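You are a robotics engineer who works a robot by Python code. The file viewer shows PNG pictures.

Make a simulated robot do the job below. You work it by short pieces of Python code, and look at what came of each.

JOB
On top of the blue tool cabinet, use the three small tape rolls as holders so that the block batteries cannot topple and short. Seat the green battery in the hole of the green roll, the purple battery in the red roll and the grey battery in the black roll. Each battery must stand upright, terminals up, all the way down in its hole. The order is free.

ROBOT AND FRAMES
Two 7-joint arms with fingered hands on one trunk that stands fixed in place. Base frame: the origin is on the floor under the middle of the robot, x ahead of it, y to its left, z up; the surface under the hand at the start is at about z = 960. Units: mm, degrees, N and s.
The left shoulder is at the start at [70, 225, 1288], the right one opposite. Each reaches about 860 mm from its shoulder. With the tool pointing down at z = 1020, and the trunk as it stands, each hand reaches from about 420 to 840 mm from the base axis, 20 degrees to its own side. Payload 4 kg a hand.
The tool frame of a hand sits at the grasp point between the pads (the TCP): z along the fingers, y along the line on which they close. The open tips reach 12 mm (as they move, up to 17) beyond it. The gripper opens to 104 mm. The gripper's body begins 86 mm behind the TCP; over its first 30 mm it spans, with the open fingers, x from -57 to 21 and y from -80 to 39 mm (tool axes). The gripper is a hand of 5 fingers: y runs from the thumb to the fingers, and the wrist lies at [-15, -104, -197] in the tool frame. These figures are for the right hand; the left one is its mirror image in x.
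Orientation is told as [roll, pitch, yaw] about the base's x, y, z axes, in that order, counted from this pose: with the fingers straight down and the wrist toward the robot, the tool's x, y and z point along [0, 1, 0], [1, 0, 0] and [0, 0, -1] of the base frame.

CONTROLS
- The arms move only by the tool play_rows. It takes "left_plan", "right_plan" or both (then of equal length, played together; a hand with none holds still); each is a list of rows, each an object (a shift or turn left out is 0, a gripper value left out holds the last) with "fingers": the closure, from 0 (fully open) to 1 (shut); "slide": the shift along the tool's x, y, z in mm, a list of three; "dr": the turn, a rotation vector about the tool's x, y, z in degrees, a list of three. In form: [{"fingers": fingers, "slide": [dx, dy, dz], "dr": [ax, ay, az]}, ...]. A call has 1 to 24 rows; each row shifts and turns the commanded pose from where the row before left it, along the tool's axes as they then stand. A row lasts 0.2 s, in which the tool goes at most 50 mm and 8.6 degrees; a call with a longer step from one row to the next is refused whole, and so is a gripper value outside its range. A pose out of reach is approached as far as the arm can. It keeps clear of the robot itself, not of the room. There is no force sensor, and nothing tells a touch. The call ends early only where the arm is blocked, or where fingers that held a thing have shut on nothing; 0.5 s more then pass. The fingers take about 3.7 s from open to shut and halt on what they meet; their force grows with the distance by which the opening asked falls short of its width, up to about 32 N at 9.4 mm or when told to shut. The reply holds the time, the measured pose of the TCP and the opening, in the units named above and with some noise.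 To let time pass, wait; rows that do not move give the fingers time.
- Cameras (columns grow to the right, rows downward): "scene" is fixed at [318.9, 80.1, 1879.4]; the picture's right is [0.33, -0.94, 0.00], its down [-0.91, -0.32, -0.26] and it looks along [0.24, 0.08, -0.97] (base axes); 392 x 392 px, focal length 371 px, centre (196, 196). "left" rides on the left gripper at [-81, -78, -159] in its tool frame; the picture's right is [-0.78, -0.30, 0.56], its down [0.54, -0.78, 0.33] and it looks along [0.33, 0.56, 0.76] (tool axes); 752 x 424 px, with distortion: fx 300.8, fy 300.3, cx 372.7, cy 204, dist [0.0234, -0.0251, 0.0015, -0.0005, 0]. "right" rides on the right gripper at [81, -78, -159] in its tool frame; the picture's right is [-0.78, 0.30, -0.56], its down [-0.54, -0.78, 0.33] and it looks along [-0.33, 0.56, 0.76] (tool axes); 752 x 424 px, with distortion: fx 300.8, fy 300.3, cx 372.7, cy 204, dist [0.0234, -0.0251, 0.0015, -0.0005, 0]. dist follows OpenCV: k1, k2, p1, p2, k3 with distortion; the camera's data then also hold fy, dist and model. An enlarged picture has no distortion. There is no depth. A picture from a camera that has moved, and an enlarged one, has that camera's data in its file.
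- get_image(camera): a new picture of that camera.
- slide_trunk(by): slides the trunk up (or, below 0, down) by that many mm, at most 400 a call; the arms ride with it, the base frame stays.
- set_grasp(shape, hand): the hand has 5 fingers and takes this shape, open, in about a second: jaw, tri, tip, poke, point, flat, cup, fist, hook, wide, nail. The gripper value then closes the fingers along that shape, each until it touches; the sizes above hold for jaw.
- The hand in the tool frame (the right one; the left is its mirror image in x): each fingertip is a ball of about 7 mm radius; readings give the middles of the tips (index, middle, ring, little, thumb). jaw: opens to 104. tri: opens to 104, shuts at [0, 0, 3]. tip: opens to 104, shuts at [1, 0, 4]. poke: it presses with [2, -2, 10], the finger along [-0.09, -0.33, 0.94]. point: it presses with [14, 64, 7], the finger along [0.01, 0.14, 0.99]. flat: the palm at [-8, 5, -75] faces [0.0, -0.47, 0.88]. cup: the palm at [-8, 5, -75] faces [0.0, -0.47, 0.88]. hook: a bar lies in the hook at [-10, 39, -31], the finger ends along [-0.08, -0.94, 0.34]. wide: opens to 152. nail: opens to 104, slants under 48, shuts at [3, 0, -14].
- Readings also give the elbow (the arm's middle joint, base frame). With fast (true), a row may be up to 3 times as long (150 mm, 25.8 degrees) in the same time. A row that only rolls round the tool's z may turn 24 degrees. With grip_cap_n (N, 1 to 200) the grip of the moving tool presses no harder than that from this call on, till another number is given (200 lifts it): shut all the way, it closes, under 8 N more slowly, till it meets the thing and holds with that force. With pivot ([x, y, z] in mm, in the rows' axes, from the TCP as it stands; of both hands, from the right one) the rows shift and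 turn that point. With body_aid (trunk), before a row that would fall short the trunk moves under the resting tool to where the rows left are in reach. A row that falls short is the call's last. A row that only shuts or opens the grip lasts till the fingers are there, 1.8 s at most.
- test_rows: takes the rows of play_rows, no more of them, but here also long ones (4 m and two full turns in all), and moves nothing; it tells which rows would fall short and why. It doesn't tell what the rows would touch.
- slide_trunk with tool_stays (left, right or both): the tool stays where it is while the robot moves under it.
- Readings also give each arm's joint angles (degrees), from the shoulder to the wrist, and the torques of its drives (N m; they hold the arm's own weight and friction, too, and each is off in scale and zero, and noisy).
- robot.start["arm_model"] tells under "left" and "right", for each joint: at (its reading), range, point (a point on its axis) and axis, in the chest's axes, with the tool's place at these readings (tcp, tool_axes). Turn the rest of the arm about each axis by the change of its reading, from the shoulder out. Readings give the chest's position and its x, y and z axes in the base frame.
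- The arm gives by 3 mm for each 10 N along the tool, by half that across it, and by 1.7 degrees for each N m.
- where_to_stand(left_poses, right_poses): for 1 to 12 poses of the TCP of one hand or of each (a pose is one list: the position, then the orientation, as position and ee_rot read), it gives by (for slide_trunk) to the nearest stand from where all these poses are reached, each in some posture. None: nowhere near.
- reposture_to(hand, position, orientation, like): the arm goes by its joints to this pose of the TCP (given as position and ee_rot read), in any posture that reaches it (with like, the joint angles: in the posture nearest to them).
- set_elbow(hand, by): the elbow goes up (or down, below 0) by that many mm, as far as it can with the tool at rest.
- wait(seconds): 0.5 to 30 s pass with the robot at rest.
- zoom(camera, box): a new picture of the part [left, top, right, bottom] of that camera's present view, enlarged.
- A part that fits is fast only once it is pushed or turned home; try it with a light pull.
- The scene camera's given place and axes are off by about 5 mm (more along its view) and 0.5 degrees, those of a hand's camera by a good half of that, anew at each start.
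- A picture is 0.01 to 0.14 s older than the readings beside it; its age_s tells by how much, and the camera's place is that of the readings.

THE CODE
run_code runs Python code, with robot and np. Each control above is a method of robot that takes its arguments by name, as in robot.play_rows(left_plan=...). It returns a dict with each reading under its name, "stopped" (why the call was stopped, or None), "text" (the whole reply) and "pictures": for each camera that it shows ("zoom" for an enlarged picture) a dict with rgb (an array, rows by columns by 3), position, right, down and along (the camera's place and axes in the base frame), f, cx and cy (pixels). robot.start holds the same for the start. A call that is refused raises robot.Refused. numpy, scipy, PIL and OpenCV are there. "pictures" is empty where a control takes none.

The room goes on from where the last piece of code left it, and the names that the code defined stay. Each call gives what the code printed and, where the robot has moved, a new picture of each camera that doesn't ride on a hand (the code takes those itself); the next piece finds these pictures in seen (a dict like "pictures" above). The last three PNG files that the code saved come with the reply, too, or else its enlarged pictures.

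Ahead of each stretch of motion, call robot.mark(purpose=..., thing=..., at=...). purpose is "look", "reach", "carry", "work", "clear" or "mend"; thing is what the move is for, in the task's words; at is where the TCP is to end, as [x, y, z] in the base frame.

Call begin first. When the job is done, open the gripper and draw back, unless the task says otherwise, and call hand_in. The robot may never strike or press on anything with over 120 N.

Request:
begin()

```text
The code runs in /workdir/runs/start0.
clock: 0.0
left_position: [472.6, 323.3, 1263.4]
left_ee_rot: [-0.1, -0.1, 0.0]
left_opening: 103.6
left_shape: jaw
left_fingertips: [[-5.1, 57.9, 3.1], [11.0, 59.4, 3.9], [27.4, 59.8, 0.0], [42.9, 57.7, -19.4], [0.5, -58.5, 1.9]]
left_joint angles: [68.4, 62.1, -26.5, 118.5, 72.3, -107.7, 39.5]
left_joint torques: [11.11, 3.6, 5.41, -1.32, -0.39, 0.51, -0.04]
left_elbow: [225.8, 512.4, 1246.9]
right_position: [581.2, -46.0, 1252.4]
right_ee_rot: [0.0, 0.0, -0.1]
right_opening: 103.7
right_shape: jaw
right_fingertips: [[6.1, 58.1, 3.0], [-11.0, 58.6, 3.6], [-27.9, 59.1, -0.3], [-43.1, 57.2, -18.5], [0.0, -59.8, 1.9]]
right_joint angles: [99.6, 22.8, -74.1, 93.6, -114.9, 95.7, -114.0]
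right_joint torques: [16.5, 0.32, 5.85, -0.83, -0.7, -0.36, -0.04]
right_elbow: [377.1, -334.7, 1347.4]
trunk travel left (down, up): [-783.0, 157.0]
chest position: [0.3, -1.2, 1287.8]
chest axes: [[1.0, 0.0, -0.0002], [0.0, 1.0, -0.0001], [0.0002, 0.0001, 1.0]]
at 0 s; pictures: scene
```

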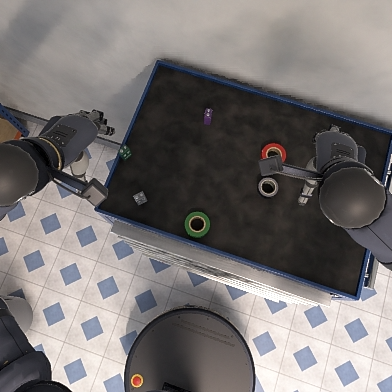

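```python
from PIL import Image
import json
def save(p,name): Image.fromarray(p['rgb']).save(name)
print(robot.start.keys())
print(robot.start['arm_model'])
for k,v in robot.start['pictures'].items(): print(k,{a:b for a,b in v.items() if a!='rgb'})
z1=robot.zoom(camera='scene',box=[100,130,170,220])['pictures']['zoom']
print({a:b for a,b in z1.items() if a!='rgb'},z1['rgb'].shape)
L=robot.get_image(camera='left')['pictures']['left']
R=robot.get_image(camera='right')['pictures']['right']
print({a:b for a,b in L.items() if a!='rgb'})
save(z1,'z1.png');save(L,'L.png');save(R,'R.png')
```

```text
dict_keys(['stopped', 'text', 'clock', 'left_position', 'left_ee_rot', 'left_opening', 'left_shape', 'left_fingertips', 'left_joint angles', 'left_joint torques', 'left_elbow', 'right_position', 'right_ee_rot', 'right_opening', 'right_shape', 'right_fingertips', 'right_joint angles', 'right_joint torques', 'right_elbow', 'trunk travel left (down, up)', 'chest position', 'chest axes', 'pictures', 'arm_model'])
{'left': {'at': [68.45, 62.06, -26.52, 118.48, 72.34, -107.69, 39.47], 'range': [[-66.0, 170.0], [-23.0, 147.0], [-147.0, 147.0], [2.0, 144.0], [-164.0, 164.0], [-115.0, 115.0], [-172.0, 172.0]], 'point': [[69.8, 154.8, 0.1], [69.8, 224.8, 0.1], [112.9, 312.3, -16.9], [227.5, 512.2, -42.9], [281.8, 465.7, 28.7], [366.8, 338.1, 173.4], [400.0, 338.1, 129.5]], 'axis': [[0.0, -1.0, -0.0001], [0.3671, -0.0001, 0.9302], [-0.4358, -0.8835, 0.1719], [0.5714, -0.4191, -0.7056], [-0.4034, 0.6052, -0.6862], [-0.5076, -0.772, -0.3825], [-0.6027, 0.001, 0.7979]], 'slides': [False, False, False, False, False, False, False], 'tcp': [471.5, 322.9, -23.7], 'tool_axes': [[0.0005, 1.0, -0.0009], [1.0, -0.0005, 0.0011], [0.0011, -0.0009, -1.0]]}, 'right': {'at': [99.6, 22.8, -74.09, 93.57, -114.89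, 95.66, -113.96], 'range': [[-66.0, 170.0], [-23.0, 147.0], [-147.0, 147.0], [2.0, 144.0], [-164.0, 164.0], [-115.0, 115.0], [-172.0, 172.0]], 'point': [[69.8, -155.2, 0.1], [69.8, -225.2, 0.1], [159.7, -263.5, 15.3], [376.1, -335.3, 57.5], [420.9, -251.8, 92.9], [476.6, -60.2, 160.9], [509.7, -60.2, 117.0]], 'axis': [[0.0, -1.0, -0.0001], [0.1669, 0.0001, -0.986], [0.9089, -0.3876, 0.1538], [-0.2653, -0.2529, 0.9304], [0.2644, 0.9089, 0.3224], [-0.7294, 0.4072, -0.5497], [0.6018, -0.0002, -0.7987]], 'slides': [False, False, False, False, False, False, False], 'tcp': [581.1, -45.2, -36.3], 'tool_axes': [[0.0011, 1.0, 0.0006], [1.0, -0.0011, -0.0001], [-0.0001, 0.0006, -1.0]]}}
scene {'position': array([ 318.9,   80.1, 1879.4]), 'right': array([ 0.3324, -0.9432,  0.    ]), 'down': array([-0.9119, -0.3213, -0.2554]), 'along': array([ 0.2409,  0.0849, -0.9668]), 'f': 370.6, 'cx': 196.0, 'cy': 196.0, 'age_s': 0.025}
right {'position': array([ 504.3,   35.6, 1411.8]), 'right': array([ 0.2962, -0.7755,  0.5575]), 'down': array([-0.7773, -0.5349, -0.3312]), 'along': array([ 0.5551, -0.3352, -0.7612]), 'f': 300.8, 'cx': 372.7, 'cy': 204.0, 'fy': 300.3, 'dist': array([ 0.0234, -0.0251,  0.0015, -0.0005,  0.    ]), 'model': 'radial', 'age_s': 0.033}
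left {'position': array([ 394.4,  241.4, 1423.9]), 'right': array([-0.2966, -0.7766, -0.5557]), 'down': array([-0.7765,  0.5349, -0.3331]), 'along': array([ 0.556 ,  0.3328, -0.7617]), 'f': 300.8, 'cx': 372.7, 'cy': 204.0, 'fy': 300.3, 'dist': array([ 0.0234, -0.0251,  0.0015, -0.0005,  0.    ]), 'model': 'radial', 'age_s': 0.019}
{'position': array([ 318.9,   80.1, 1879.4]), 'right': array([ 0.3324, -0.9432,  0.    ]), 'down': array([-0.9119, -0.3213, -0.2554]), 'along': array([ 0.2409,  0.0849, -0.9668]), 'f': 1614.1, 'cx': 461.7, 'cy': 287.5, 'age_s': 0.025} (392, 392, 3)
{'position': array([ 394.4,  241.4, 1423.9]), 'right': array([-0.2966, -0.7766, -0.5557]), 'down': array([-0.7765,  0.5349, -0.3331]), 'along': array([ 0.556 ,  0.3328, -0.7617]), 'f': 300.8, 'cx': 372.7, 'cy': 204.0, 'fy': 300.3, 'dist': array([ 0.0234, -0.0251,  0.0015, -0.0005,  0.    ]), 'model': 'radial', 'age_s': 0.019}
at 0 s; pictures: z1.png, L.png, R.png
```

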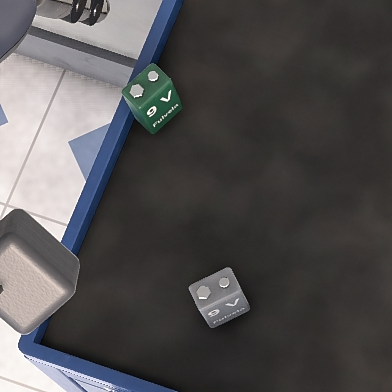

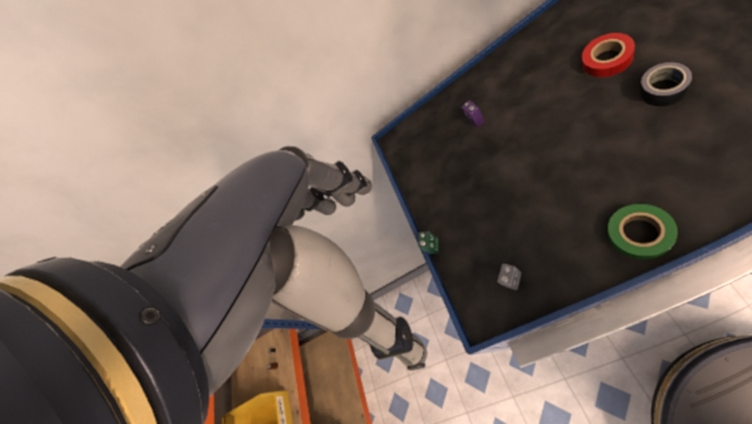

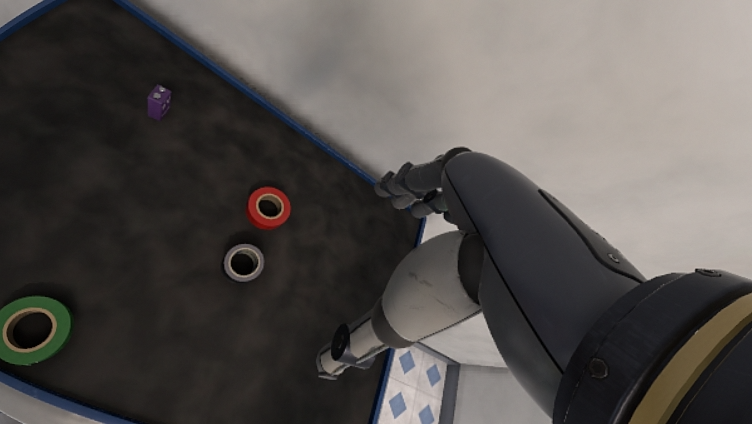

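```python
import cv2
def ray(p,u,v):
    if 'dist' in p and p['dist'] is not None:
        K=np.array([[p['f'],0,p['cx']],[0,p.get('fy',p['f']),p['cy']],[0,0,1]])
        x,y=cv2.undistortPoints(np.array([[[u,v]]],float),K,np.array(p['dist'],float))[0,0]
    else:
        x=(u-p['cx'])/p['f'];y=(v-p['cy'])/p.get('fy',p['f'])
    d=x*np.array(p['right'])+y*np.array(p['down'])+np.array(p['along'])
    return np.array(p['position'],float),d/np.linalg.norm(d)
def atz(p,u,v,z):
    o,d=ray(p,u,v);return o+d*(z-o[2])/d[2]
def proj(p,X):
    X=np.atleast_2d(np.array(X,float))-np.array(p['position'])
    c=np.stack([X@np.array(p['right']),X@np.array(p['down']),X@np.array(p['along'])],1)
    K=np.array([[p['f'],0,p['cx']],[0,p.get('fy',p['f']),p['cy']],[0,0,1]])
    D=np.array(p['dist'],float) if p.get('dist') is not None else np.zeros(5)
    return cv2.projectPoints(c,np.zeros(3),np.zeros(3),K,D)[0][:,0]
def tri(obs):
    A=np.zeros((3,3));b=np.zeros(3);rs=[ray(*o) for o in obs]
    for o,d in rs:
        M=np.eye(3)-np.outer(d,d);A+=M;b+=M@o
    X=np.linalg.solve(A,b)
    return X,[round(float(np.linalg.norm(np.cross(X-o,d))),2) for o,d in rs]
def zm(cam,u,v,h):
    return robot.zoom(camera=cam,box=[int(u-h),int(v-h),int(u+h),int(v+h)])['pictures']['zoom']
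def sheet(ps,name,cols=3,sc=1):
    ims=[p['rgb'] if isinstance(p,dict) else p for p in ps]
    h=max(i.shape[0] for i in ims);w=max(i.shape[1] for i in ims)
    rows=(len(ims)+cols-1)//cols
    S=np.zeros((h*rows,w*cols,3),np.uint8)
    for k,i in enumerate(ims): S[(k//cols)*h:(k//cols)*h+i.shape[0],(k%cols)*w:(k%cols)*w+i.shape[1]]=i
    if sc!=1:S=cv2.resize(S,None,fx=sc,fy=sc,interpolation=cv2.INTER_CUBIC)
    Image.fromarray(S).save(name)
S0={n:zm('scene',u,v,h) for n,(u,v,h) in dict(gb=(125,153,20),yb=(140,198,20),pb=(208,116,20),gr=(197,224,20),rr=(273,153,20),kr=(267,186,20)).items()}
L0={n:zm('left',u,v,h) for n,(u,v,h) in dict(gb=(428,243,35),yb=(510,277,35),pb=(473,113,35),gr=(642,231,42),rr=(608,55,35),kr=(666,83,35)).items()}
R0={n:zm('right',u,v,h) for n,(u,v,h) in dict(pb=(159,102,35),gr=(42,331,42),rr=(269,208,35),kr=(244,263,35)).items()}
sheet(S0.values(),'S0.png');sheet(L0.values(),'L0.png');sheet(R0.values(),'R0.png',2)
for D in (S0,L0,R0):
    for n,p in D.items(): print(n,p['rgb'].shape,p['f'],p['cx'],p['cy'],p['along'])
```

```text
gb (392, 392, 3) 3631.7 891.8 617.4 [ 0.2409  0.0849 -0.9668]
yb (392, 392, 3) 3631.7 744.8 176.4 [ 0.2409  0.0849 -0.9668]
pb (392, 392, 3) 3631.7 78.4 980.0 [ 0.2409  0.0849 -0.9668]
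gr (392, 392, 3) 3631.7 186.2 -78.4 [ 0.2409  0.0849 -0.9668]
rr (392, 392, 3) 3631.7 -558.6 617.4 [ 0.2409  0.0849 -0.9668]
kr (392, 392, 3) 3631.7 -499.8 294.0 [ 0.2409  0.0849 -0.9668]
gb (421, 752, 3) 1809.2 44.0 -24.2 [ 0.556   0.3328 -0.7617]
yb (421, 752, 3) 1812.4 -448.0 -227.4 [ 0.556   0.3328 -0.7617]
pb (421, 752, 3) 1809.2 -225.7 757.7 [ 0.556   0.3328 -0.7617]
gr (421, 752, 3) 1494.3 -964.7 77.4 [ 0.556   0.3328 -0.7617]
rr (421, 752, 3) 1737.8 -991.6 1079.9 [ 0.556   0.3328 -0.7617]
kr (421, 752, 3) 1691.4 -1299.1 906.4 [ 0.556   0.3328 -0.7617]
pb (421, 752, 3) 1790.0 1644.0 818.8 [ 0.5551 -0.3352 -0.7612]
gr (421, 752, 3) 1349.1 1907.9 -379.8 [ 0.5551 -0.3352 -0.7612]
rr (421, 752, 3) 1805.9 996.3 186.6 [ 0.5551 -0.3352 -0.7612]
kr (421, 752, 3) 1809.2 1145.7 -142.8 [ 0.5551 -0.3352 -0.7612]
at 0 s; pictures: S0.png, R0.png
```

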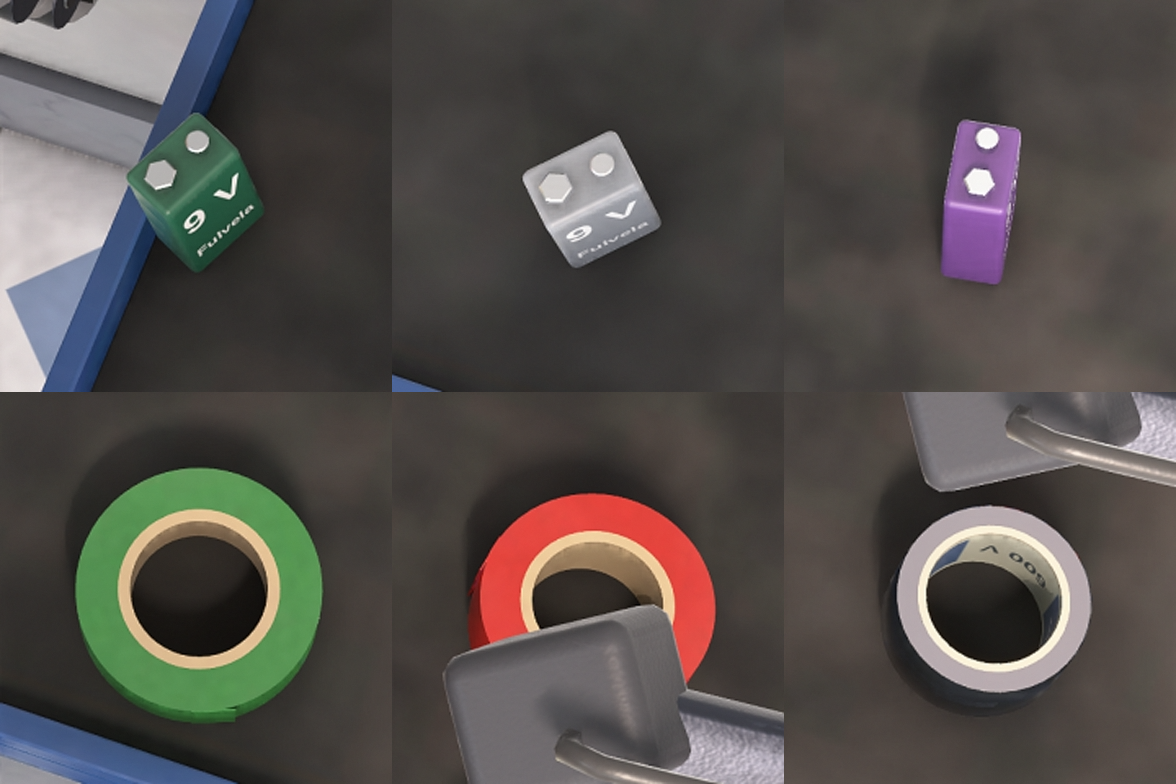

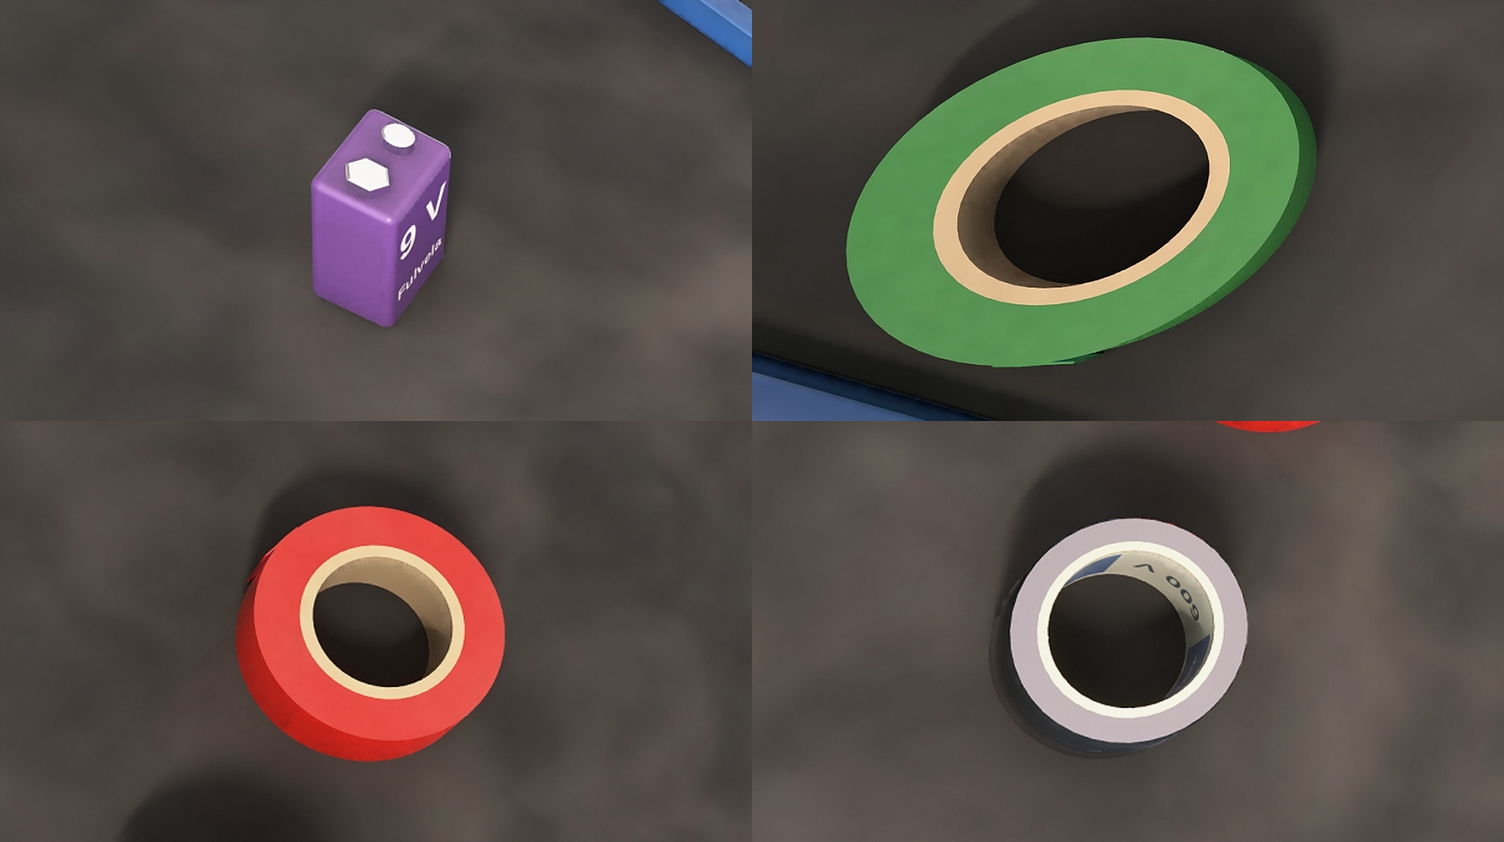

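View /workdir/runs/start0/L0.png

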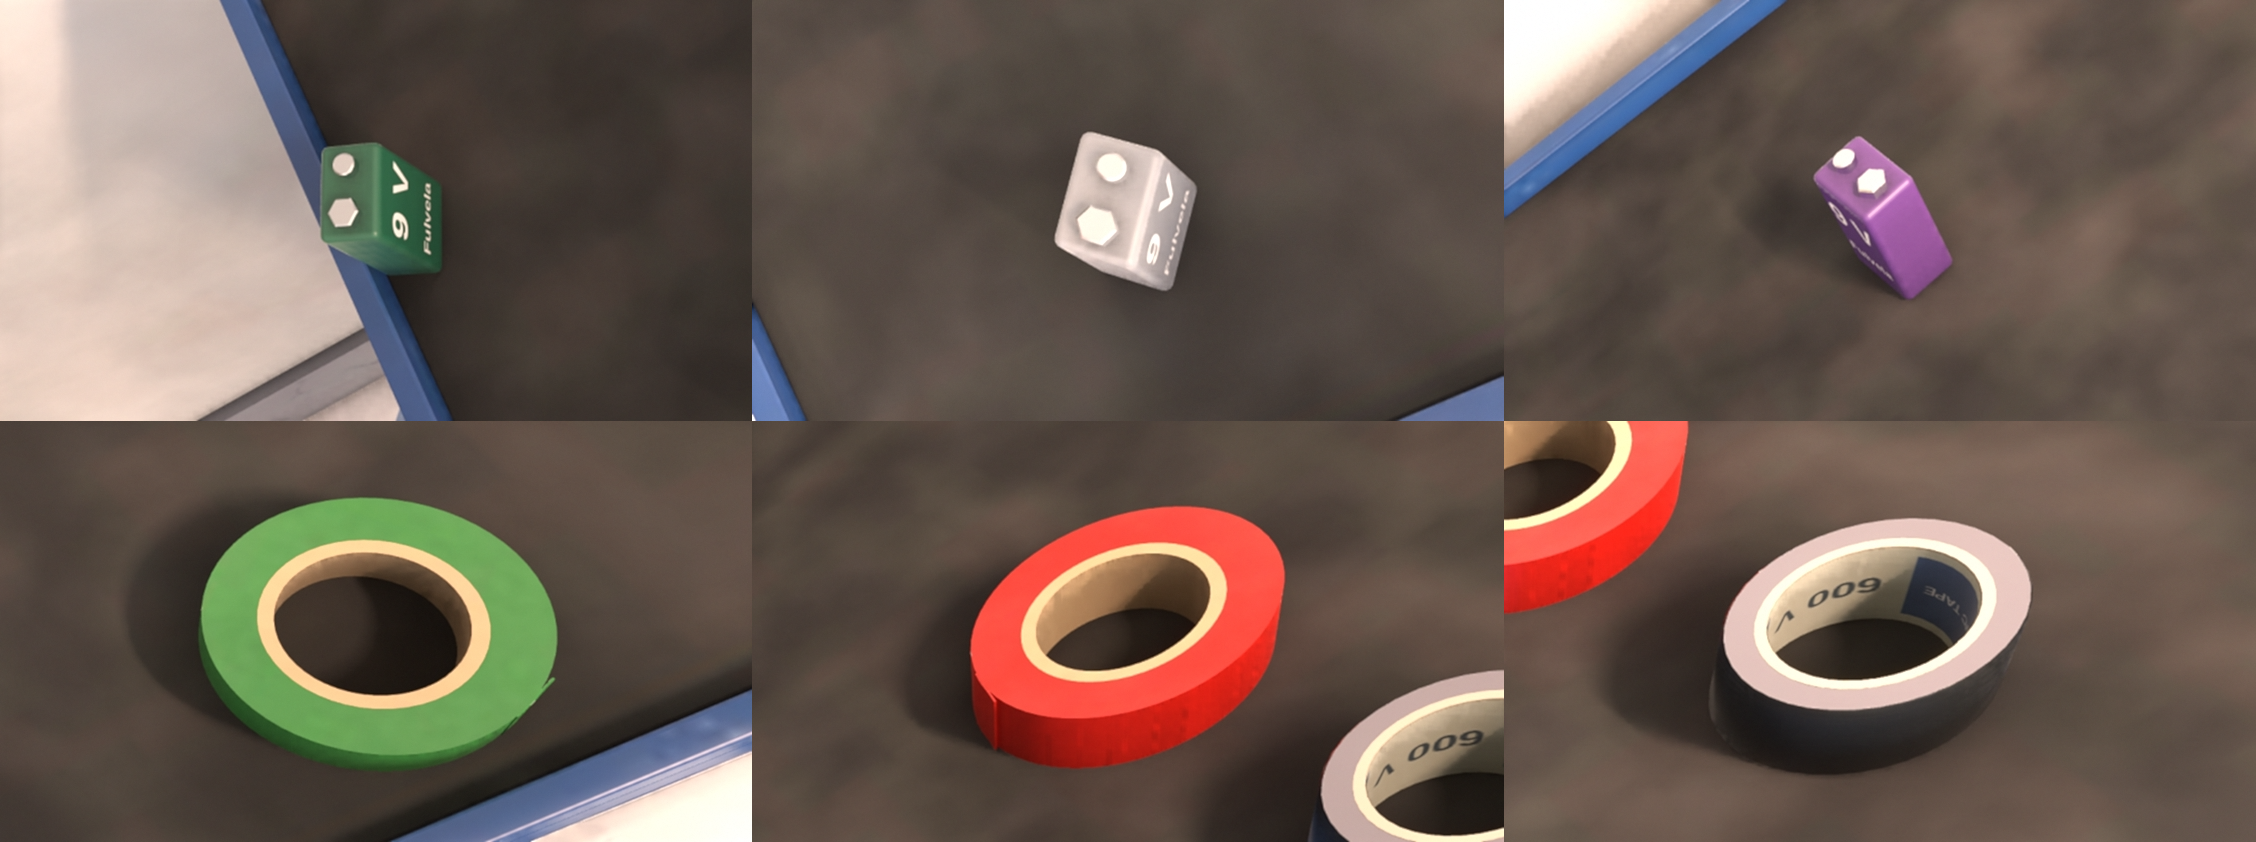

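```python
F={'gbh':[(S0['gb'],160.5,175),(L0['gb'],343,212)],'gbr':[(S0['gb'],197,141),(L0['gb'],343,163.5)],
'ybh':[(S0['yb'],163.5,187.5),(L0['yb'],345,226)],'ybr':[(S0['yb'],210,164),(L0['yb'],359,167)],
'pbh':[(S0['pb'],195.5,181.5),(L0['pb'],367,181),(R0['pb'],367.5,174)],'pbr':[(S0['pb'],203,137.5),(L0['pb'],339,158),(R0['pb'],398,135)],
'gr':[(S0['gr'],199,197),(L0['gr'],373.5,203),(R0['gr'],330,197)],
'rr':[(S0['rr'],206,212),(L0['rr'],371.5,191),(R0['rr'],382,201)],
'kr':[(S0['kr'],210,206.5),(L0['kr'],370.5,192),(R0['kr'],378,208)]}
np.set_printoptions(precision=2,suppress=True,linewidth=160)
for k,o in F.items(): print(k,*tri(o), tri(o[1:])[0] if len(o)>2 else '')
def ring_edge(p,c,Rmin,Rmax,z=None,n=120,kind='in'):
    pass
```

```text
gbh [ 585.11  371.92 1003.64] [1.97, 1.97] 
gbr [ 596.64  366.29 1004.34] [2.06, 2.06] 
ybh [ 482.27  288.98 1017.79] [1.29, 1.29] 
ybr [ 491.94  280.75 1015.89] [1.36, 1.36] 
pbh [ 750.88  197.51 1003.37] [3.84, 2.83, 1.29] [ 747.33  195.57 1006.06]
pbr [ 763.71  199.59 1003.38] [3.95, 2.92, 1.33] [ 759.93  197.51 1006.26]
gr [472.51 131.59 983.81] [3.41, 1.59, 2.72] [470.97 131.38 980.27]
rr [711.58   2.4  975.65] [5.26, 2.73, 2.54] [709.69   0.86 974.58]
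kr [619.39  -7.12 983.78] [5.23, 2.26, 3.12] [617.9   -8.75 980.76]
at 0 s; pictures: none, as the robot has not moved
```

```python
for n,p in L0.items(): print(p['position'],p['right'],p['down'])
r=robot.get_image(camera='left'); print({k:v for k,v in r.items() if k not in('pictures',)})
from scipy.ndimage import map_coordinates,gaussian_filter
from scipy.optimize import least_squares
from scipy.spatial.transform import Rotation as Rot
def sample(img,uv):
    return np.stack([map_coordinates(img[...,c],[uv[...,1],uv[...,0]],order=1,mode='nearest') for c in range(3)],-1)
def snap(p,uv,nrm,w=6,minc=6):
    if '_g' not in p: p['_g']=gaussian_filter(p['rgb'].astype(float),(0.8,0.8,0))
    t=np.arange(-w,w+.01,0.25)
    P=uv[:,None,:]+t[None,:,None]*nrm[:,None,:]
    s=sample(p['_g'],P);g=np.linalg.norm(s[:,4:]-s[:,:-4],axis=2);tt=t[2:-2]
    out=[];ok=[]
    for i in range(len(uv)):
        k=g[i].argmax();a=max(0,k-4);b=min(len(tt),k+5);ww=np.clip(g[i,a:b]-0.6*g[i,k],0,None)
        out.append(uv[i]+nrm[i]*(ww@tt[a:b])/(ww.sum()+1e-9));ok.append(g[i,k]>minc and 1<k<len(tt)-2)
    return np.array(out),np.array(ok)
def circ(c,r,n=90):
    a=np.linspace(0,2*np.pi,n,endpoint=False);return np.array(c,float)+r*np.stack([np.cos(a),np.sin(a),0*a],1)
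def fitcircle(p,u,v,z,r,w=6):
    c=atz(p,u,v,z)
    for it in range(4):
        uv=proj(p,circ(c,r));tn=np.roll(uv,-1,0)-np.roll(uv,1,0);nr=np.stack([tn[:,1],-tn[:,0]],1);nr/=np.linalg.norm(nr,axis=1)[:,None]
        e,ok=snap(p,uv,nr,w if it<2 else 3);e=e[ok]
        X=np.array([atz(p,a,b,z) for a,b in e])
        s=least_squares(lambda q:np.hypot(X[:,0]-q[0],X[:,1]-q[1])-q[2],[c[0],c[1],r],loss='cauchy',f_scale=0.3)
        c=np.array([s.x[0],s.x[1],z]);r=s.x[2]
    g=np.abs(s.fun)<0.5
    return c,r,e[g],np.std(s.fun[g])
E={}
vis=[]
for k,z,ri,ro in(('gr',975,16.7,30.5),('rr',979,16.5,31),('kr',979,16.7,25)):
    for cam,(p,u,v) in zip('SLR',F[k]):
        im=p['rgb'].copy()
        for nm,r0 in(('i',ri),('o',ro)):
            c,r,e,sd=fitcircle(p,u,v,z,r0)
            E[k,cam,nm]=(p,e);print(k,cam,nm,c,round(r,2),len(e),round(sd,2))
            for a,b in e: cv2.circle(im,(int(round(a)),int(round(b))),1,(0,255,255),-1)
        vis.append(im)
sheet(vis,'v.png',3)
```

```text
[ 394.4  241.4 1423.9] [-0.3  -0.78 -0.56] [-0.78  0.53 -0.33]
[ 394.4  241.4 1423.9] [-0.3  -0.78 -0.56] [-0.78  0.53 -0.33]
[ 394.4  241.4 1423.9] [-0.3  -0.78 -0.56] [-0.78  0.53 -0.33]
[ 394.4  241.4 1423.9] [-0.3  -0.78 -0.56] [-0.78  0.53 -0.33]
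[ 394.4  241.4 1423.9] [-0.3  -0.78 -0.56] [-0.78  0.53 -0.33]
[ 394.4  241.4 1423.9] [-0.3  -0.78 -0.56] [-0.78  0.53 -0.33]
{'stopped': None, 'text': 'taken', 'taken': ''}
gr S i [477.66 132.76 975.  ] 17.37 90 0.03
gr S o [477.62 132.74 975.  ] 31.19 89 0.07
gr L i [473.59 131.   975.  ] 17.26 90 0.02
gr L o [473.58 131.03 975.  ] 31.06 87 0.04
gr R i [470.32 131.62 975.  ] 17.51 90 0.02
gr R o [470.31 131.59 975.  ] 31.38 90 0.07
rr S i [715.3    5.77 979.  ] 17.28 55 0.04
rr S o [715.21   5.76 979.  ] 31.08 62 0.09
rr L i [707.08   3.49 979.  ] 17.07 90 0.04
rr L o [707.07   3.51 979.  ] 30.8 88 0.08
rr R i [708.25   1.03 979.  ] 17.36 90 0.02
rr R o [708.23   1.04 979.  ] 31.13 88 0.06
kr S i [626.34  -5.71 979.  ] 17.49 88 0.09
kr S o [626.26  -5.65 979.  ] 24.99 90 0.05
kr L i [619.86  -9.25 979.  ] 17.42 90 0.03
kr L o [619.73  -9.12 979.  ] 24.91 90 0.05
kr R i [618.41  -9.54 979.  ] 17.7 85 0.06
kr R o [618.35  -9.48 979.  ] 25.2 90 0.04
at 0 s; pictures: none, as the robot has not moved
```

```python
def blob(p,u,v,rad=26):
    im=p['rgb'].astype(float);g=gaussian_filter(im,(0.7,0.7,0));c=g[int(v)-2:int(v)+3,int(u)-2:int(u)+3].reshape(-1,3).mean(0)
    d=np.linalg.norm(g-c,axis=2);m=(d<28).astype(np.uint8)
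    n,lab=cv2.connectedComponents(m,connectivity=4);ys,xs=np.nonzero(lab==lab[int(v),int(u)])
    return xs.mean(),ys.mean(),len(xs)
for k in F:
    if len(k)==3:
        for i,(p,u,v) in enumerate(F[k]):
            b=blob(p,u,v);print(k,i,u,v,np.array(b))
for D,cam in((S0,'S'),(L0,'L'),(R0,'R')):
    for p in D.values(): p['cam']=cam
P={'S':np.zeros(6),'L':np.zeros(6),'R':np.zeros(6),'z0':np.array([960.]),
 'dim':np.array([26.5,17.5,45.5,2.0,48.5,6.35]),
 'gb':np.array([590,369,-26.]),'yb':np.array([488,285,-40.]),'pb':np.array([753,197,9.]),
 'gr':np.array([472,131,15,17.3,31.1]),'rr':np.array([708,2,19,17.3,31.]),'kr':np.array([618,-9,19,17.5,25.])}
def camof(p,P):
    Rm=np.stack([p['right'],p['down'],p['along']],1).astype(float);u,_,vt=np.linalg.svd(Rm);Rm=u@vt
    q=P[p['cam']].copy()
    if p.get('shot') in P: q=q+P[p['shot']]
    return np.array(p['position'],float)+Rm@q[:3],Rm@Rot.from_rotvec(q[3:],degrees=True).as_matrix()
def cor(p,PP=None):
    o,Rm=camof(p,PP or P);q=dict(p);q.update(position=o,right=Rm[:,0],down=Rm[:,1],along=Rm[:,2]);return q
def rays(p,e,P):
    o,Rm=camof(p,P);e=np.atleast_2d(np.array(e,float))+0.5
    if p.get('dist') is not None:
        K=np.array([[p['f'],0,p['cx']],[0,p.get('fy',p['f']),p['cy']],[0,0,1]])
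        xy=cv2.undistortPoints(e[:,None,:],K,np.array(p['dist'],float))[:,0]
    else: xy=(e-[p['cx'],p['cy']])/p['f']
    d=np.c_[xy,np.ones(len(xy))]@Rm.T
    return o,d/np.linalg.norm(d,axis=1)[:,None]
def pj(p,X): return proj(cor(p),X)-0.5
def bpose(k,P):
    q=P[k]
    if len(q)==3: return np.array([q[0],q[1],P['z0'][0]]),Rot.from_euler('z',q[2],degrees=True).as_matrix()
    return q[:3],Rot.from_euler('ZYX',[q[5],q[4],q[3]],degrees=True).as_matrix()
def bdim(k,P): return P.get('dim_'+k[:2],P['dim'])
CN=np.array([[a,b,c] for a in(-1,1) for b in(-1,1) for c in(-1,1)],float)
ED=[(i,j) for i in range(8) for j in range(i) if np.abs(CN[i]-CN[j]).sum()==2]
def corners(k,P):
    c,Rm=bpose(k,P);w,t,h,rc=bdim(k,P)[:4]
    return c+(CN*[w/2-rc,t/2-rc,h/2-rc]+[0,0,h/2])@Rm.T,rc
def sil_res(p,e,k,P):
    o,d=rays(p,e,P);C,rc=corners(k,P);C=C-o
    Q=C[None]-(d@C.T)[:,:,None]*d[:,None,:]
    A=Q[:,[i for i,j in ED]];B=Q[:,[j for i,j in ED]]-A
    t=np.clip(-(A*B).sum(2)/(B*B).sum(2),0,1)
    return np.linalg.norm(A+t[...,None]*B,axis=2).min(1)-rc
SP=np.random.RandomState(0).randn(600,3);SP/=np.linalg.norm(SP,axis=1)[:,None]
def sil_pts(p,k,n=120):
    C,rc=corners(k,P);uv=pj(p,(C[:,None]+rc*SP[None]).reshape(-1,3))
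    h=cv2.convexHull(uv.astype(np.float32))[:,0].astype(float);h=np.r_[h,h[:1]]
    s=np.r_[0,np.cumsum(np.linalg.norm(np.diff(h,axis=0),axis=1))];ss=np.linspace(0,s[-1],n,endpoint=False)
    uv=np.c_[np.interp(ss,s,h[:,0]),np.interp(ss,s,h[:,1])]
    return uv,normals(uv)
def normals(uv):
    tn=np.roll(uv,-1,0)-np.roll(uv,1,0);nr=np.stack([tn[:,1],-tn[:,0]],1);return nr/np.linalg.norm(nr,axis=1)[:,None]
def term(k,s,P):
    c,Rm=bpose(k,P);D=bdim(k,P);return c+Rm@np.array([s*D[5],0,D[4]])
OB=[]
def res_ob(ob,P):
    ty,p,e,k=ob[:4]
    if ty=='sil': return sil_res(p,e,k,P)
    o,d=rays(p,e,P)
    if ty in('h','r'): return np.cross(term(k,1 if ty=='r' else -1,P)-o,d[0])
    if ty=='pt': return np.cross(P[k]-o,d[0])
    q=P[k];z=P['z0'][0]+(q[2] if ty in('i','o') else 0);X=o+d*((z-o[2])/d[:,2])[:,None]
    return np.hypot(X[:,0]-q[0],X[:,1]-q[1])-(q[3] if ty[0]=='i' else q[4])
PRI={'S':(np.zeros(6),np.array([4,4,7,.4,.4,.4])),'L':(np.zeros(6),np.array([2,2,3.5,.25,.25,.25])),'R':(np.zeros(6),np.array([2,2,3.5,.25,.25,.25])),
 'dim':(P['dim'].copy(),np.array([1,1,2,1,2,.5])),'z0':(np.array([960.]),np.array([6.]))}
def BA(keys,obs=None,verbose=True):
    obs=OB if obs is None else obs
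    n=np.r_[0,np.cumsum([len(P[k]) for k in keys])]
    def un(x):
        Q=dict(P);Q.update({k:x[n[i]:n[i+1]] for i,k in enumerate(keys)});return Q
    def f(x):
        Q=un(x);r=[]
        for ob in obs:
            a=res_ob(ob,Q)
            if ob[0] in('h','r','pt'): r.append(a/0.25)
            else:
                a=np.sign(a)*0.3*np.sqrt(2*(np.sqrt(1+(a/0.3)**2)-1));r.append(a/0.6)
        for k in keys:
            if k in PRI: r.append((Q[k]-PRI[k][0])/PRI[k][1])
        return np.concatenate(r)
    s=least_squares(f,np.concatenate([P[k] for k in keys]).astype(float),x_scale='jac',max_nfev=60)
    P.update(un(s.x));sd=np.sqrt(np.diag(np.linalg.pinv(s.jac.T@s.jac)))
    if verbose:
        print('cost',round(s.cost,1))
        for i,k in enumerate(keys): print(k,P[k],'+-',sd[n[i]:n[i+1]])
for k in F:
    if len(k)==3:
        for (p,u,v) in F[k]:
            b=blob(p,u,v);e=b[:2] if np.hypot(b[0]-u,b[1]-v)<2.5 else (u-.5,v-.5)
            OB.append((k[2],p,np.array([e]),k[:2]))
for (k,cam,nm),(p,e) in E.items(): OB.append((nm,p,e[::2],k))
ALL=['S','L','R','z0','dim','gb','yb','pb','gr','rr','kr']
BA(ALL)
def draw(p,keys,pts=None):
    im=p['rgb'].copy()
    def pl(uv,col): 
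        for a,b in uv:
            if abs(a)<3000 and abs(b)<3000: cv2.circle(im,(int(round(a*16)),int(round(b*16))),12,col,-1,cv2.LINE_AA,4)
    for k in keys:
        if k[1]=='b':
            pl(sil_pts(p,k,70)[0],(255,255,0));pl(pj(p,[term(k,1,P),term(k,-1,P)]),(255,0,0))
        else:
            q=P[k];z=P['z0'][0]
            pl(pj(p,circ([q[0],q[1],z+q[2]],q[3],50)),(0,0,255));pl(pj(p,circ([q[0],q[1],z+q[2]],q[4],50)),(0,0,255));pl(pj(p,circ([q[0],q[1],z],q[3],50)),(0,255,255))
    if pts is not None: pl(pts,(255,0,255))
    return im
sheet([draw(p,[k]) for k,p in L0.items()],'v.png',2)
```

```text
gbh 0 160.5 175 [159.76 173.81 540.  ]
gbh 1 343 212 [341.91 211.78 486.  ]
gbr 0 197 141 [196.77 140.19 290.  ]
gbr 1 343 163.5 [342.49 163.31 261.  ]
ybh 0 163.5 187.5 [162.94 186.32 564.  ]
ybh 1 345 226 [344.82 225.41 994.  ]
ybr 0 210 164 [209.84 163.34 335.  ]
ybr 1 359 167 [359.72 166.88 584.  ]
pbh 0 195.5 181.5 [195.17 181.56 482.  ]
pbh 1 367 181 [367.32 179.76 416.  ]
pbh 2 367.5 174 [367.65 174.22 865.  ]
pbr 0 203 137.5 [203.05 137.87 288.  ]
pbr 1 339 158 [339.34 157.58 243.  ]
pbr 2 398 135 [398.49 135.17 493.  ]
cost 8.1
S [-0.2   3.95  2.3  -0.06  0.1   0.56] +- [2.47 2.46 4.27 0.17 0.17 0.16]
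L [-0.72 -0.57 -2.85 -0.04  0.06 -0.19] +- [1.63 1.6  2.08 0.15 0.16 0.15]
R [-0.5  -0.46  2.89  0.02 -0.09 -0.02] +- [1.67 1.55 2.24 0.16 0.16 0.16]
z0 [959.83] +- [4.26]
dim [26.5  17.5  45.5   2.   48.48  6.41] +- [1.   1.   2.   1.   1.94 0.09]
gb [587.91 365.32 -25.61] +- [2.53 2.64 1.23]
yb [487.25 284.12 -43.71] +- [2.05 2.12 1.17]
pb [752.71 195.27   9.09] +- [3.55 1.97 0.94]
gr [472.31 129.94  20.56  17.19  30.87] +- [2.05 1.77 2.19 0.16 0.27]
rr [707.82   1.54  20.69  17.17  30.87] +- [3.3  2.27 2.18 0.16 0.28]
kr [617.47  -8.42  26.11  17.29  24.69] +- [2.7  2.24 2.18 0.16 0.22]
at 0 s; pictures: v.png
```

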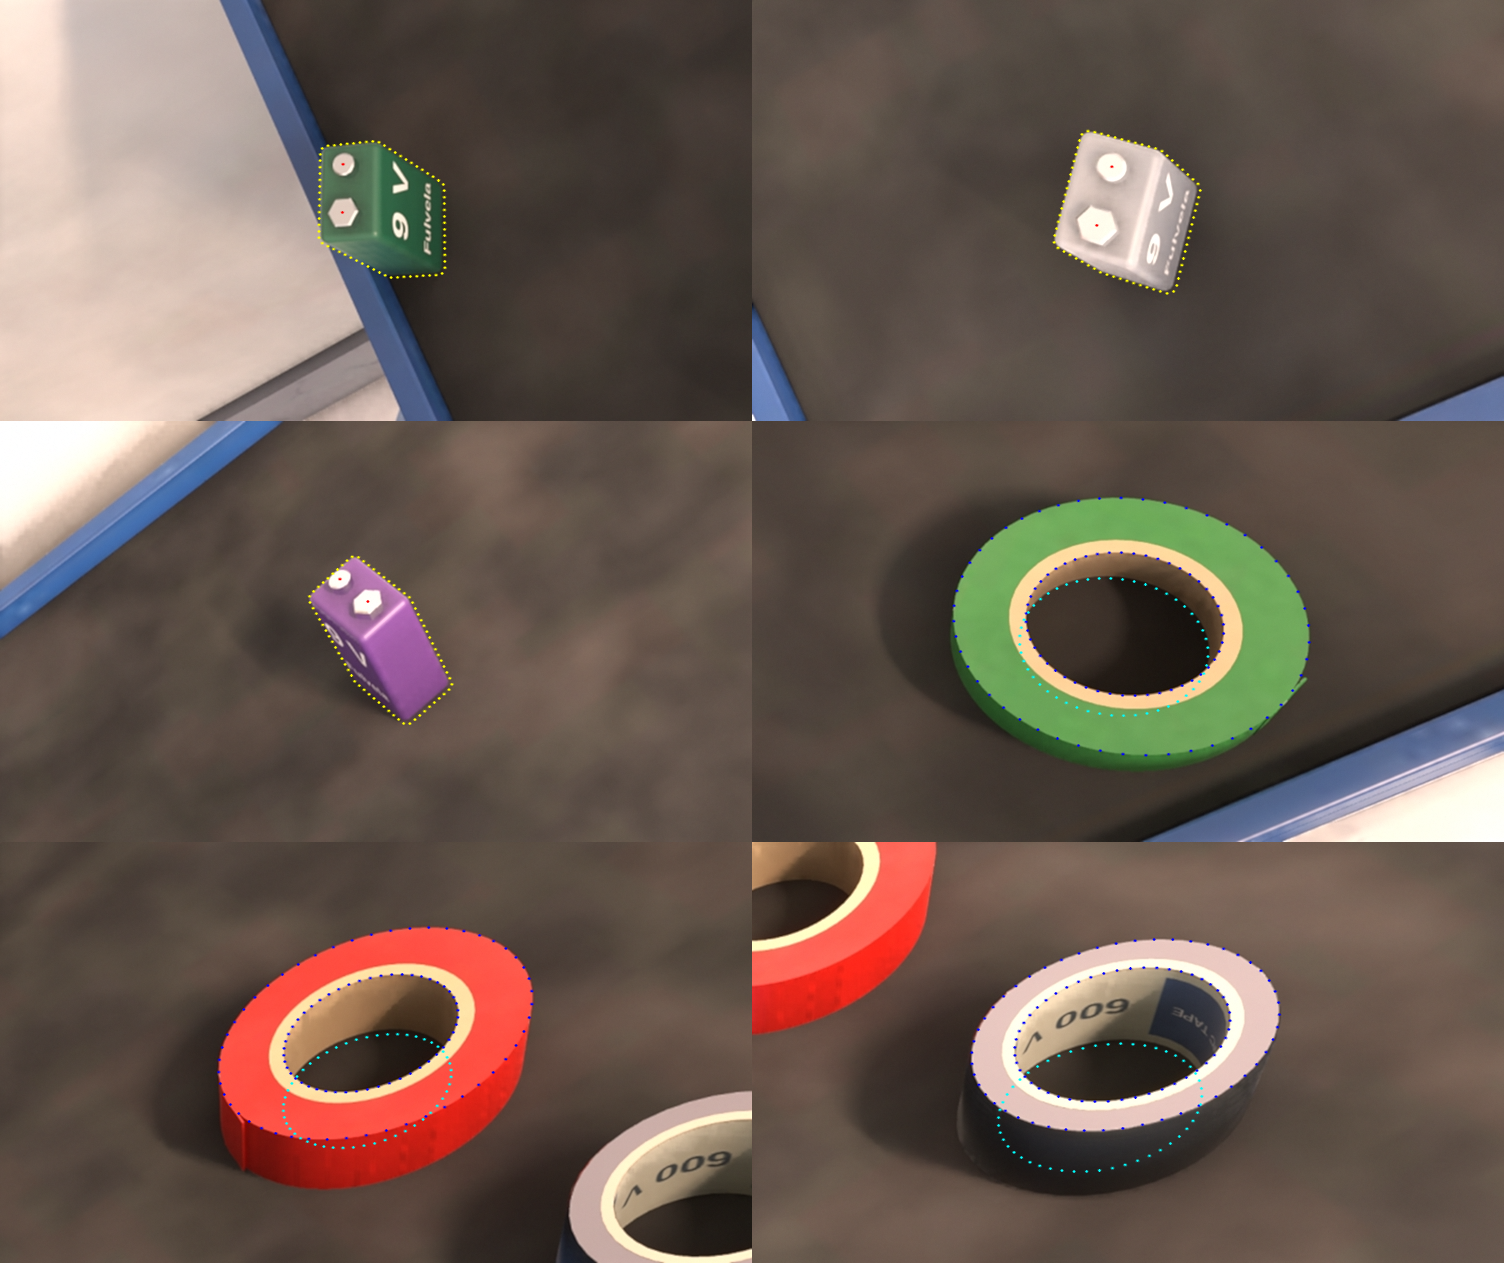

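```python
def inimg(p,uv,m=8): return (uv[:,0]>m)&(uv[:,1]>m)&(uv[:,0]<p['rgb'].shape[1]-m)&(uv[:,1]<p['rgb'].shape[0]-m)
def obs_bat(p,k,w=5,minc=4,mask=None):
    uv,nr=sil_pts(p,k,90);e,ok=snap(p,uv,nr,w,minc);ok&=inimg(p,uv)
    sc=p['f']/np.linalg.norm(bpose(k,P)[0]-p['position'])
    for s in(1,-1): ok&=np.linalg.norm(uv-pj(p,[term(k,s,P)])[0],axis=1)>4.6*sc+w
    if mask is not None: ok&=mask(uv)
    return ('sil',p,e[ok],k)
def obs_roll(p,k,ty,w=5,minc=5,mask=None):
    q=P[k];z=P['z0'][0]+(q[2] if ty in 'io' else 0);X=circ([q[0],q[1],z],q[3] if ty[0]=='i' else q[4],60)
    uv=pj(p,X);e,ok=snap(p,uv,normals(uv),w,minc);ok&=inimg(p,uv)
    if ty=='ib':
        o=camof(p,P)[0];T=X+(o-X)*(q[2]/(o[2]-z));ok&=np.hypot(T[:,0]-q[0],T[:,1]-q[1])<q[3]-2.5
    if mask is not None: ok&=mask(uv)
    return (ty,p,e[ok],k)
base=list(OB)
for w in(6,3):
    OB[:]=base
    for D in(S0,L0,R0):
        for k,p in D.items():
            if k[1]=='b': OB.append(obs_bat(p,k,w))
            elif not(D is S0 and k=='rr'): OB.append(obs_roll(p,k,'ib',w))
    BA(ALL,verbose=w==3)
for ob in OB[len(base):]: a=res_ob(ob,P);print(ob[0],ob[1]['cam'],ob[3],len(a),a.mean().round(2),a.std().round(2))
R00=np.array([[0,1,0],[1,0,0],[0,0,-1.]]).T
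def Rof(rpy): return Rot.from_euler('xyz',rpy,degrees=True).as_matrix()@R00
def rpyof(Rm): return Rot.from_matrix(Rm@R00.T).as_euler('xyz',degrees=True)
for nm,pose in dict(g=[588,365,997,0,0,64],g2=[472,130,997,0,0,64],y=[487,284,997,0,0,47],y2=[617,-8,997,0,0,0],p=[753,195,997,0,0,-81],p30=[753,195,997,30,0,-81],p20=[753,195,997,20,0,-81],p2=[708,2,997,30,0,-60],p3=[708,2,997,20,0,-60]).items():
    print(nm,robot.where_to_stand(left_poses=[pose])['text'])
print(Rof([30,0,-81]))
```

```text
cost 15.6
S [-0.96  4.5   0.78 -0.    0.18  0.56] +- [1.9  1.92 3.89 0.1  0.1  0.15]
L [-0.65 -0.38 -2.5  -0.01  0.04 -0.22] +- [1.55 1.54 2.02 0.11 0.08 0.13]
R [-0.15 -0.65  3.33  0.04 -0.03 -0.02] +- [1.61 1.47 2.15 0.12 0.12 0.13]
z0 [959.45] +- [4.05]
dim [26.09 17.04 44.4   2.26 47.07  6.44] +- [0.23 0.17 0.44 0.23 0.41 0.09]
gb [588.96 365.93 -25.5 ] +- [2.25 2.28 0.57]
yb [488.06 284.47 -43.89] +- [1.84 1.83 0.49]
pb [754.66 195.39   8.85] +- [3.09 1.76 0.35]
gr [473.04 129.69  19.1   17.26  30.99] +- [1.77 1.5  0.41 0.14 0.24]
rr [709.67   0.7   19.05  17.27  31.02] +- [2.83 1.99 0.22 0.14 0.24]
kr [618.77  -9.22  24.69  17.34  24.79] +- [2.32 1.95 0.28 0.14 0.19]
sil S gb 89 0.0 0.09
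sil S yb 90 -0.02 0.03
sil S pb 83 -0.01 0.1
ib S gr 15 0.01 0.04
ib S kr 20 -0.05 0.06
sil L gb 88 0.03 0.11
sil L yb 90 0.02 0.04
sil L pb 80 -0.03 0.09
ib L gr 21 0.03 0.02
ib L rr 18 0.0 0.06
ib L kr 17 0.01 0.03
sil R pb 85 -0.01 0.04
ib R gr 20 0.01 0.02
ib R rr 21 0.05 0.02
ib R kr 22 -0.07 0.05
g by: 0.0
g2 by: 0.0
y by: 0.0
y2 by: 0.0
p by: None
p30 by: -100.0
p20 by: None
p2 by: -100.0
p3 by: -100.0
[[ 0.86  0.16  0.49]
 [ 0.14 -0.99  0.08]
 [ 0.5   0.   -0.87]]
at 0 s; pictures: scene
```

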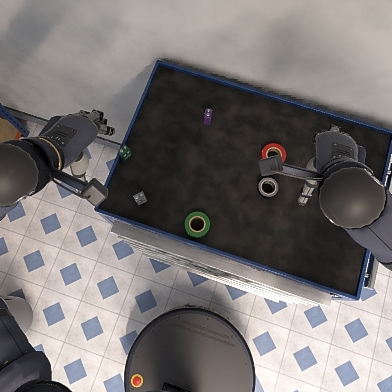

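```python
from scipy.spatial.transform import Slerp
ST=dict(robot.start)
CMD={h:(np.array(ST[h+'_position'],float),Rof([0,0,0])) for h in('left','right')}
def path(hand,pts,rpy,n,fing=None,blend=40,rot_span=(0,1)):
    p0,R0_=CMD[hand];W=[p0]+[np.array(a,float) for a in pts];R1=R0_ if rpy is None else (Rof(rpy) if np.ndim(rpy)==1 else rpy)
    D=[W[0]]
    for i in range(1,len(W)-1):
        a,b,c=W[i-1:i+2];la=np.linalg.norm(a-b);lc=np.linalg.norm(c-b)
        A=b+(a-b)*min(blend/la,.5);C=b+(c-b)*min(blend/lc,.5)
        D+=[(1-t)**2*A+2*t*(1-t)*b+t*t*C for t in np.linspace(0,1,15)]
    D=np.array(D+[W[-1]]);s=np.r_[0,np.cumsum(np.linalg.norm(np.diff(D,axis=0),axis=1)+1e-9)]
    v=np.sin(np.pi*(np.arange(n)+.5)/n)**.8;u=np.cumsum(v)/v.sum()
    sl=Slerp([0,1],Rot.from_matrix([R0_,R1]));rows=[];p,Rm=p0,R0_
    for i,t in enumerate(u):
        q=np.array([np.interp(t*s[-1],s,D[:,j]) for j in range(3)]);Rn=sl(float(np.clip((t-rot_span[0])/(rot_span[1]-rot_span[0]),0,1))).as_matrix()
        row={'slide':(Rm.T@(q-p)).round(3).tolist(),'dr':Rot.from_matrix(Rm.T@Rn).as_rotvec(degrees=True).round(4).tolist()}
        if fing is not None: row['fingers']=float(fing if np.isscalar(fing) else fing[0]+(fing[1]-fing[0])*(i+1)/n)
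        rows.append(row);p,Rm=q,Rn
    return rows,(p,Rm)
def show(r,hands=('left',)):
    ST.update(r);print('t',r.get('clock'),'stopped',r['stopped'])
    for h in hands:
        for k in('position','ee_rot','opening','fingertips','joint angles','joint torques','elbow'): print(' ',h,k,r.get(h+'_'+k))
        print('  cmd',CMD[h][0],rpyof(CMD[h][1]))
def play(left=None,right=None,**kw):
    a={}
    if left:a['left_plan']=left[0]
    if right:a['right_plan']=right[0]
    r=robot.play_rows(**a,**kw)
    if left:CMD['left']=left[1]
    if right:CMD['right']=right[1]
    show(r,[h for h,x in(('left',left),('right',right)) if x]);return r
pl=path('left',[[589,366,1120],[589,366,1055]],[0,0,64.5],14,fing=(0,.62),rot_span=(0,.95))
print(max(np.linalg.norm(r['slide']) for r in pl[0]),max(np.linalg.norm(r['dr']) for r in pl[0]))
print(robot.test_rows(left_plan=pl[0])['text'])
def longrows(poses):
    p,Rm=CMD['left'];rows=[]
    for a in poses:
        q=np.array(a[:3],float);Rn=Rof(a[3:]);rows.append({'slide':(Rm.T@(q-p)).tolist(),'dr':Rot.from_matrix(Rm.T@Rn).as_rotvec(degrees=True).tolist()});p,Rm=q,Rn
    return rows
seq=[[589,366,1055,0,0,64],[589,366,1000,0,0,64],[589,366,1070,0,0,64],[473,130,1070,0,0,40],[473,130,1000,0,0,40],[473,130,1070,0,0,40],[488,284,1070,0,0,46],[488,284,1000,0,0,46],[488,284,1070,0,0,46],[619,-9,1070,0,0,5],[619,-9,1000,0,0,5],[619,-9,1070,0,0,5],[755,195,1070,0,0,9],[755,195,1000,0,0,9],[755,195,1070,0,0,9],[710,1,1070,0,0,-20],[710,1,1000,0,0,-20]]
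print(robot.test_rows(left_plan=longrows(seq))['text'])
sc=robot.start['pictures']['scene'];sc['cam']='S'
for uv in[(160,62),(391,133),(100,210),(358,297)]: print(atz(cor(sc),*uv,970))
```

```text
26.22471094216293 7.0776
every row is in reach
left fingertips at the last pose, as now bent (base frame): [[619.0, 415.0, 1053.0], [604.0, 423.0, 1052.0], [589.0, 432.0, 1056.0], [574.0, 435.0, 1075.0], [563.0, 312.0, 1054.0]]
left hand would fall short: row 10, 11, 12 (row 10: the arm would meet the other arm; short by 10.0 mm and 1.0 degrees; another posture of the arm reaches the last pose; with body_aid the robot looks for a place from which the rows are in reach)
left fingertips at the last pose, as now bent (base frame): [[762.0, -25.0, 999.0], [768.0, -10.0, 998.0], [775.0, 6.0, 1002.0], [778.0, 21.0, 1021.0], [654.0, 20.0, 999.0]]
[876.49 377.11 970.  ]
[ 872.25 -277.3   970.  ]
[429.65 372.62 970.  ]
[ 431.6  -285.48  970.  ]
at 0 s; pictures: scene
```

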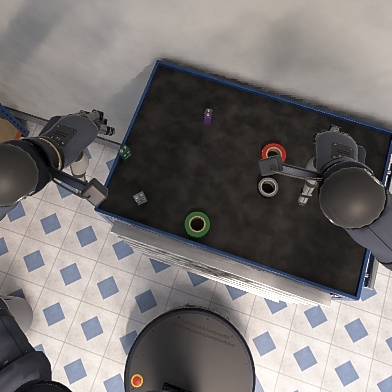

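```python
c=cor(L0['gb']);b=atz(c,421,350,959.5);print('rim foot',b)
for u in(400,372):
    o,d=ray(c,u,350);print(o+d*(b[1]-o[1])/d[1])
robot.mark(purpose='reach',thing='green battery',at=[589,366,1002])
r=robot.set_grasp(shape='tri',hand='left');show(r)
r=play(left=pl)
L1=robot.get_image(camera='left')['pictures']['left'];L1['cam']='L'
save(L1,'L.png')
```

```text
rim foot [557.93 378.9  959.5 ]
[554.42 378.9  977.17]
[550.06 378.9  999.08]
t 0.9 stopped None
  left position [472.5, 323.3, 1263.4]
  left ee_rot [-0.1, -0.2, 0.0]
  left opening 102.2
  left fingertips [[-7.9, 58.3, 2.6], [8.8, 59.8, 3.9], [25.2, -8.5, -50.5], [35.9, -9.3, -55.2], [0.5, -58.5, 1.9]]
  left joint angles [68.5, 62.1, -26.5, 118.5, 72.3, -107.7, 39.5]
  left joint torques [11.09, 3.68, 5.42, -1.4, -0.39, 0.47, -0.05]
  left elbow [225.8, 512.4, 1246.9]
  cmd [ 472.6  323.3 1263.4] [0. 0. 0.]
t 4.2 stopped None
  left position [588.2, 365.2, 1055.8]
  left ee_rot [0.1, -0.1, 64.5]
  left opening 38.1
  left fingertips [[-7.7, 24.1, 4.2], [8.7, 25.4, 4.0], [25.3, -7.2, -55.5], [36.9, -7.5, -62.7], [-0.4, -26.5, 2.9]]
  left joint angles [60.6, 46.5, -53.8, 94.6, 32.2, -109.9, 91.8]
  left joint torques [15.18, 3.64, 6.39, 1.41, -0.65, -0.05, -0.07]
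  left elbow [283.8, 453.7, 1182.4]
  cmd [ 589.  366. 1055.] [ 0.   0.  64.5]
at 4 s; pictures: scene, L.png
```

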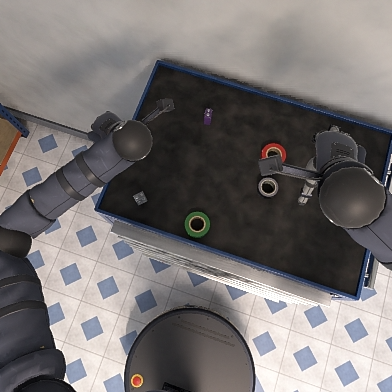

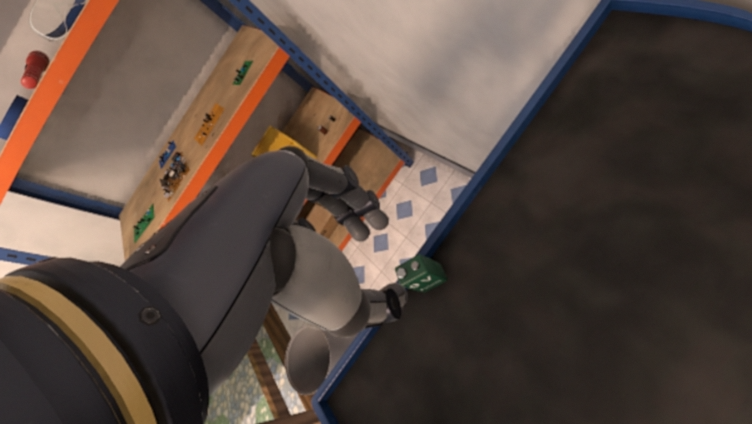

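```python
NS=[0]
def newshot():
    NS[0]+=1;k='s%d'%NS[0];P[k]=np.zeros(6);PRI[k]=(np.zeros(6),np.array([.3,.3,.3,.06,.06,.06]));ALL.append(k);return k
def look(cam,X,h=35,shot=None,full=None):
    f=full or robot.get_image(camera=cam)['pictures'][cam];f['cam']=cam[0].upper()
    u,v=pj(f,[X])[0];H,W=f['rgb'].shape[:2];u=np.clip(u,h,W-h);v=np.clip(v,h,H-h)
    p=zm(cam,u,v,h);p['cam']=f['cam'];p['shot']=shot;return p
def toolpose(r=ST,h='left'): return np.array(r[h+'_position'],float),Rof(r[h+'_ee_rot'])
def tips(r=ST,h='left'):
    p,Rm=toolpose(r,h);return p+np.array(r[h+'_fingertips'])@Rm.T
def drawtips(p,im,idx=(0,1,4)):
    for X in tips()[list(idx)]:
        u,v=pj(p,[X])[0];rr=7*p['f']/((X-p['position'])@p['along']);cv2.circle(im,(int(u),int(v)),int(rr),(0,255,0),1);cv2.circle(im,(int(u),int(v)),2,(0,255,0),-1)
    return im
s=newshot()
g1=look('left',[589,366,983],36,s);t1=look('left',toolpose()[0],75,s)
sheet([draw(g1,['gb']),drawtips(t1,draw(t1,['gb']))],'v.png',1,1.6)
```

```text
at 4 s; pictures: v.png
```

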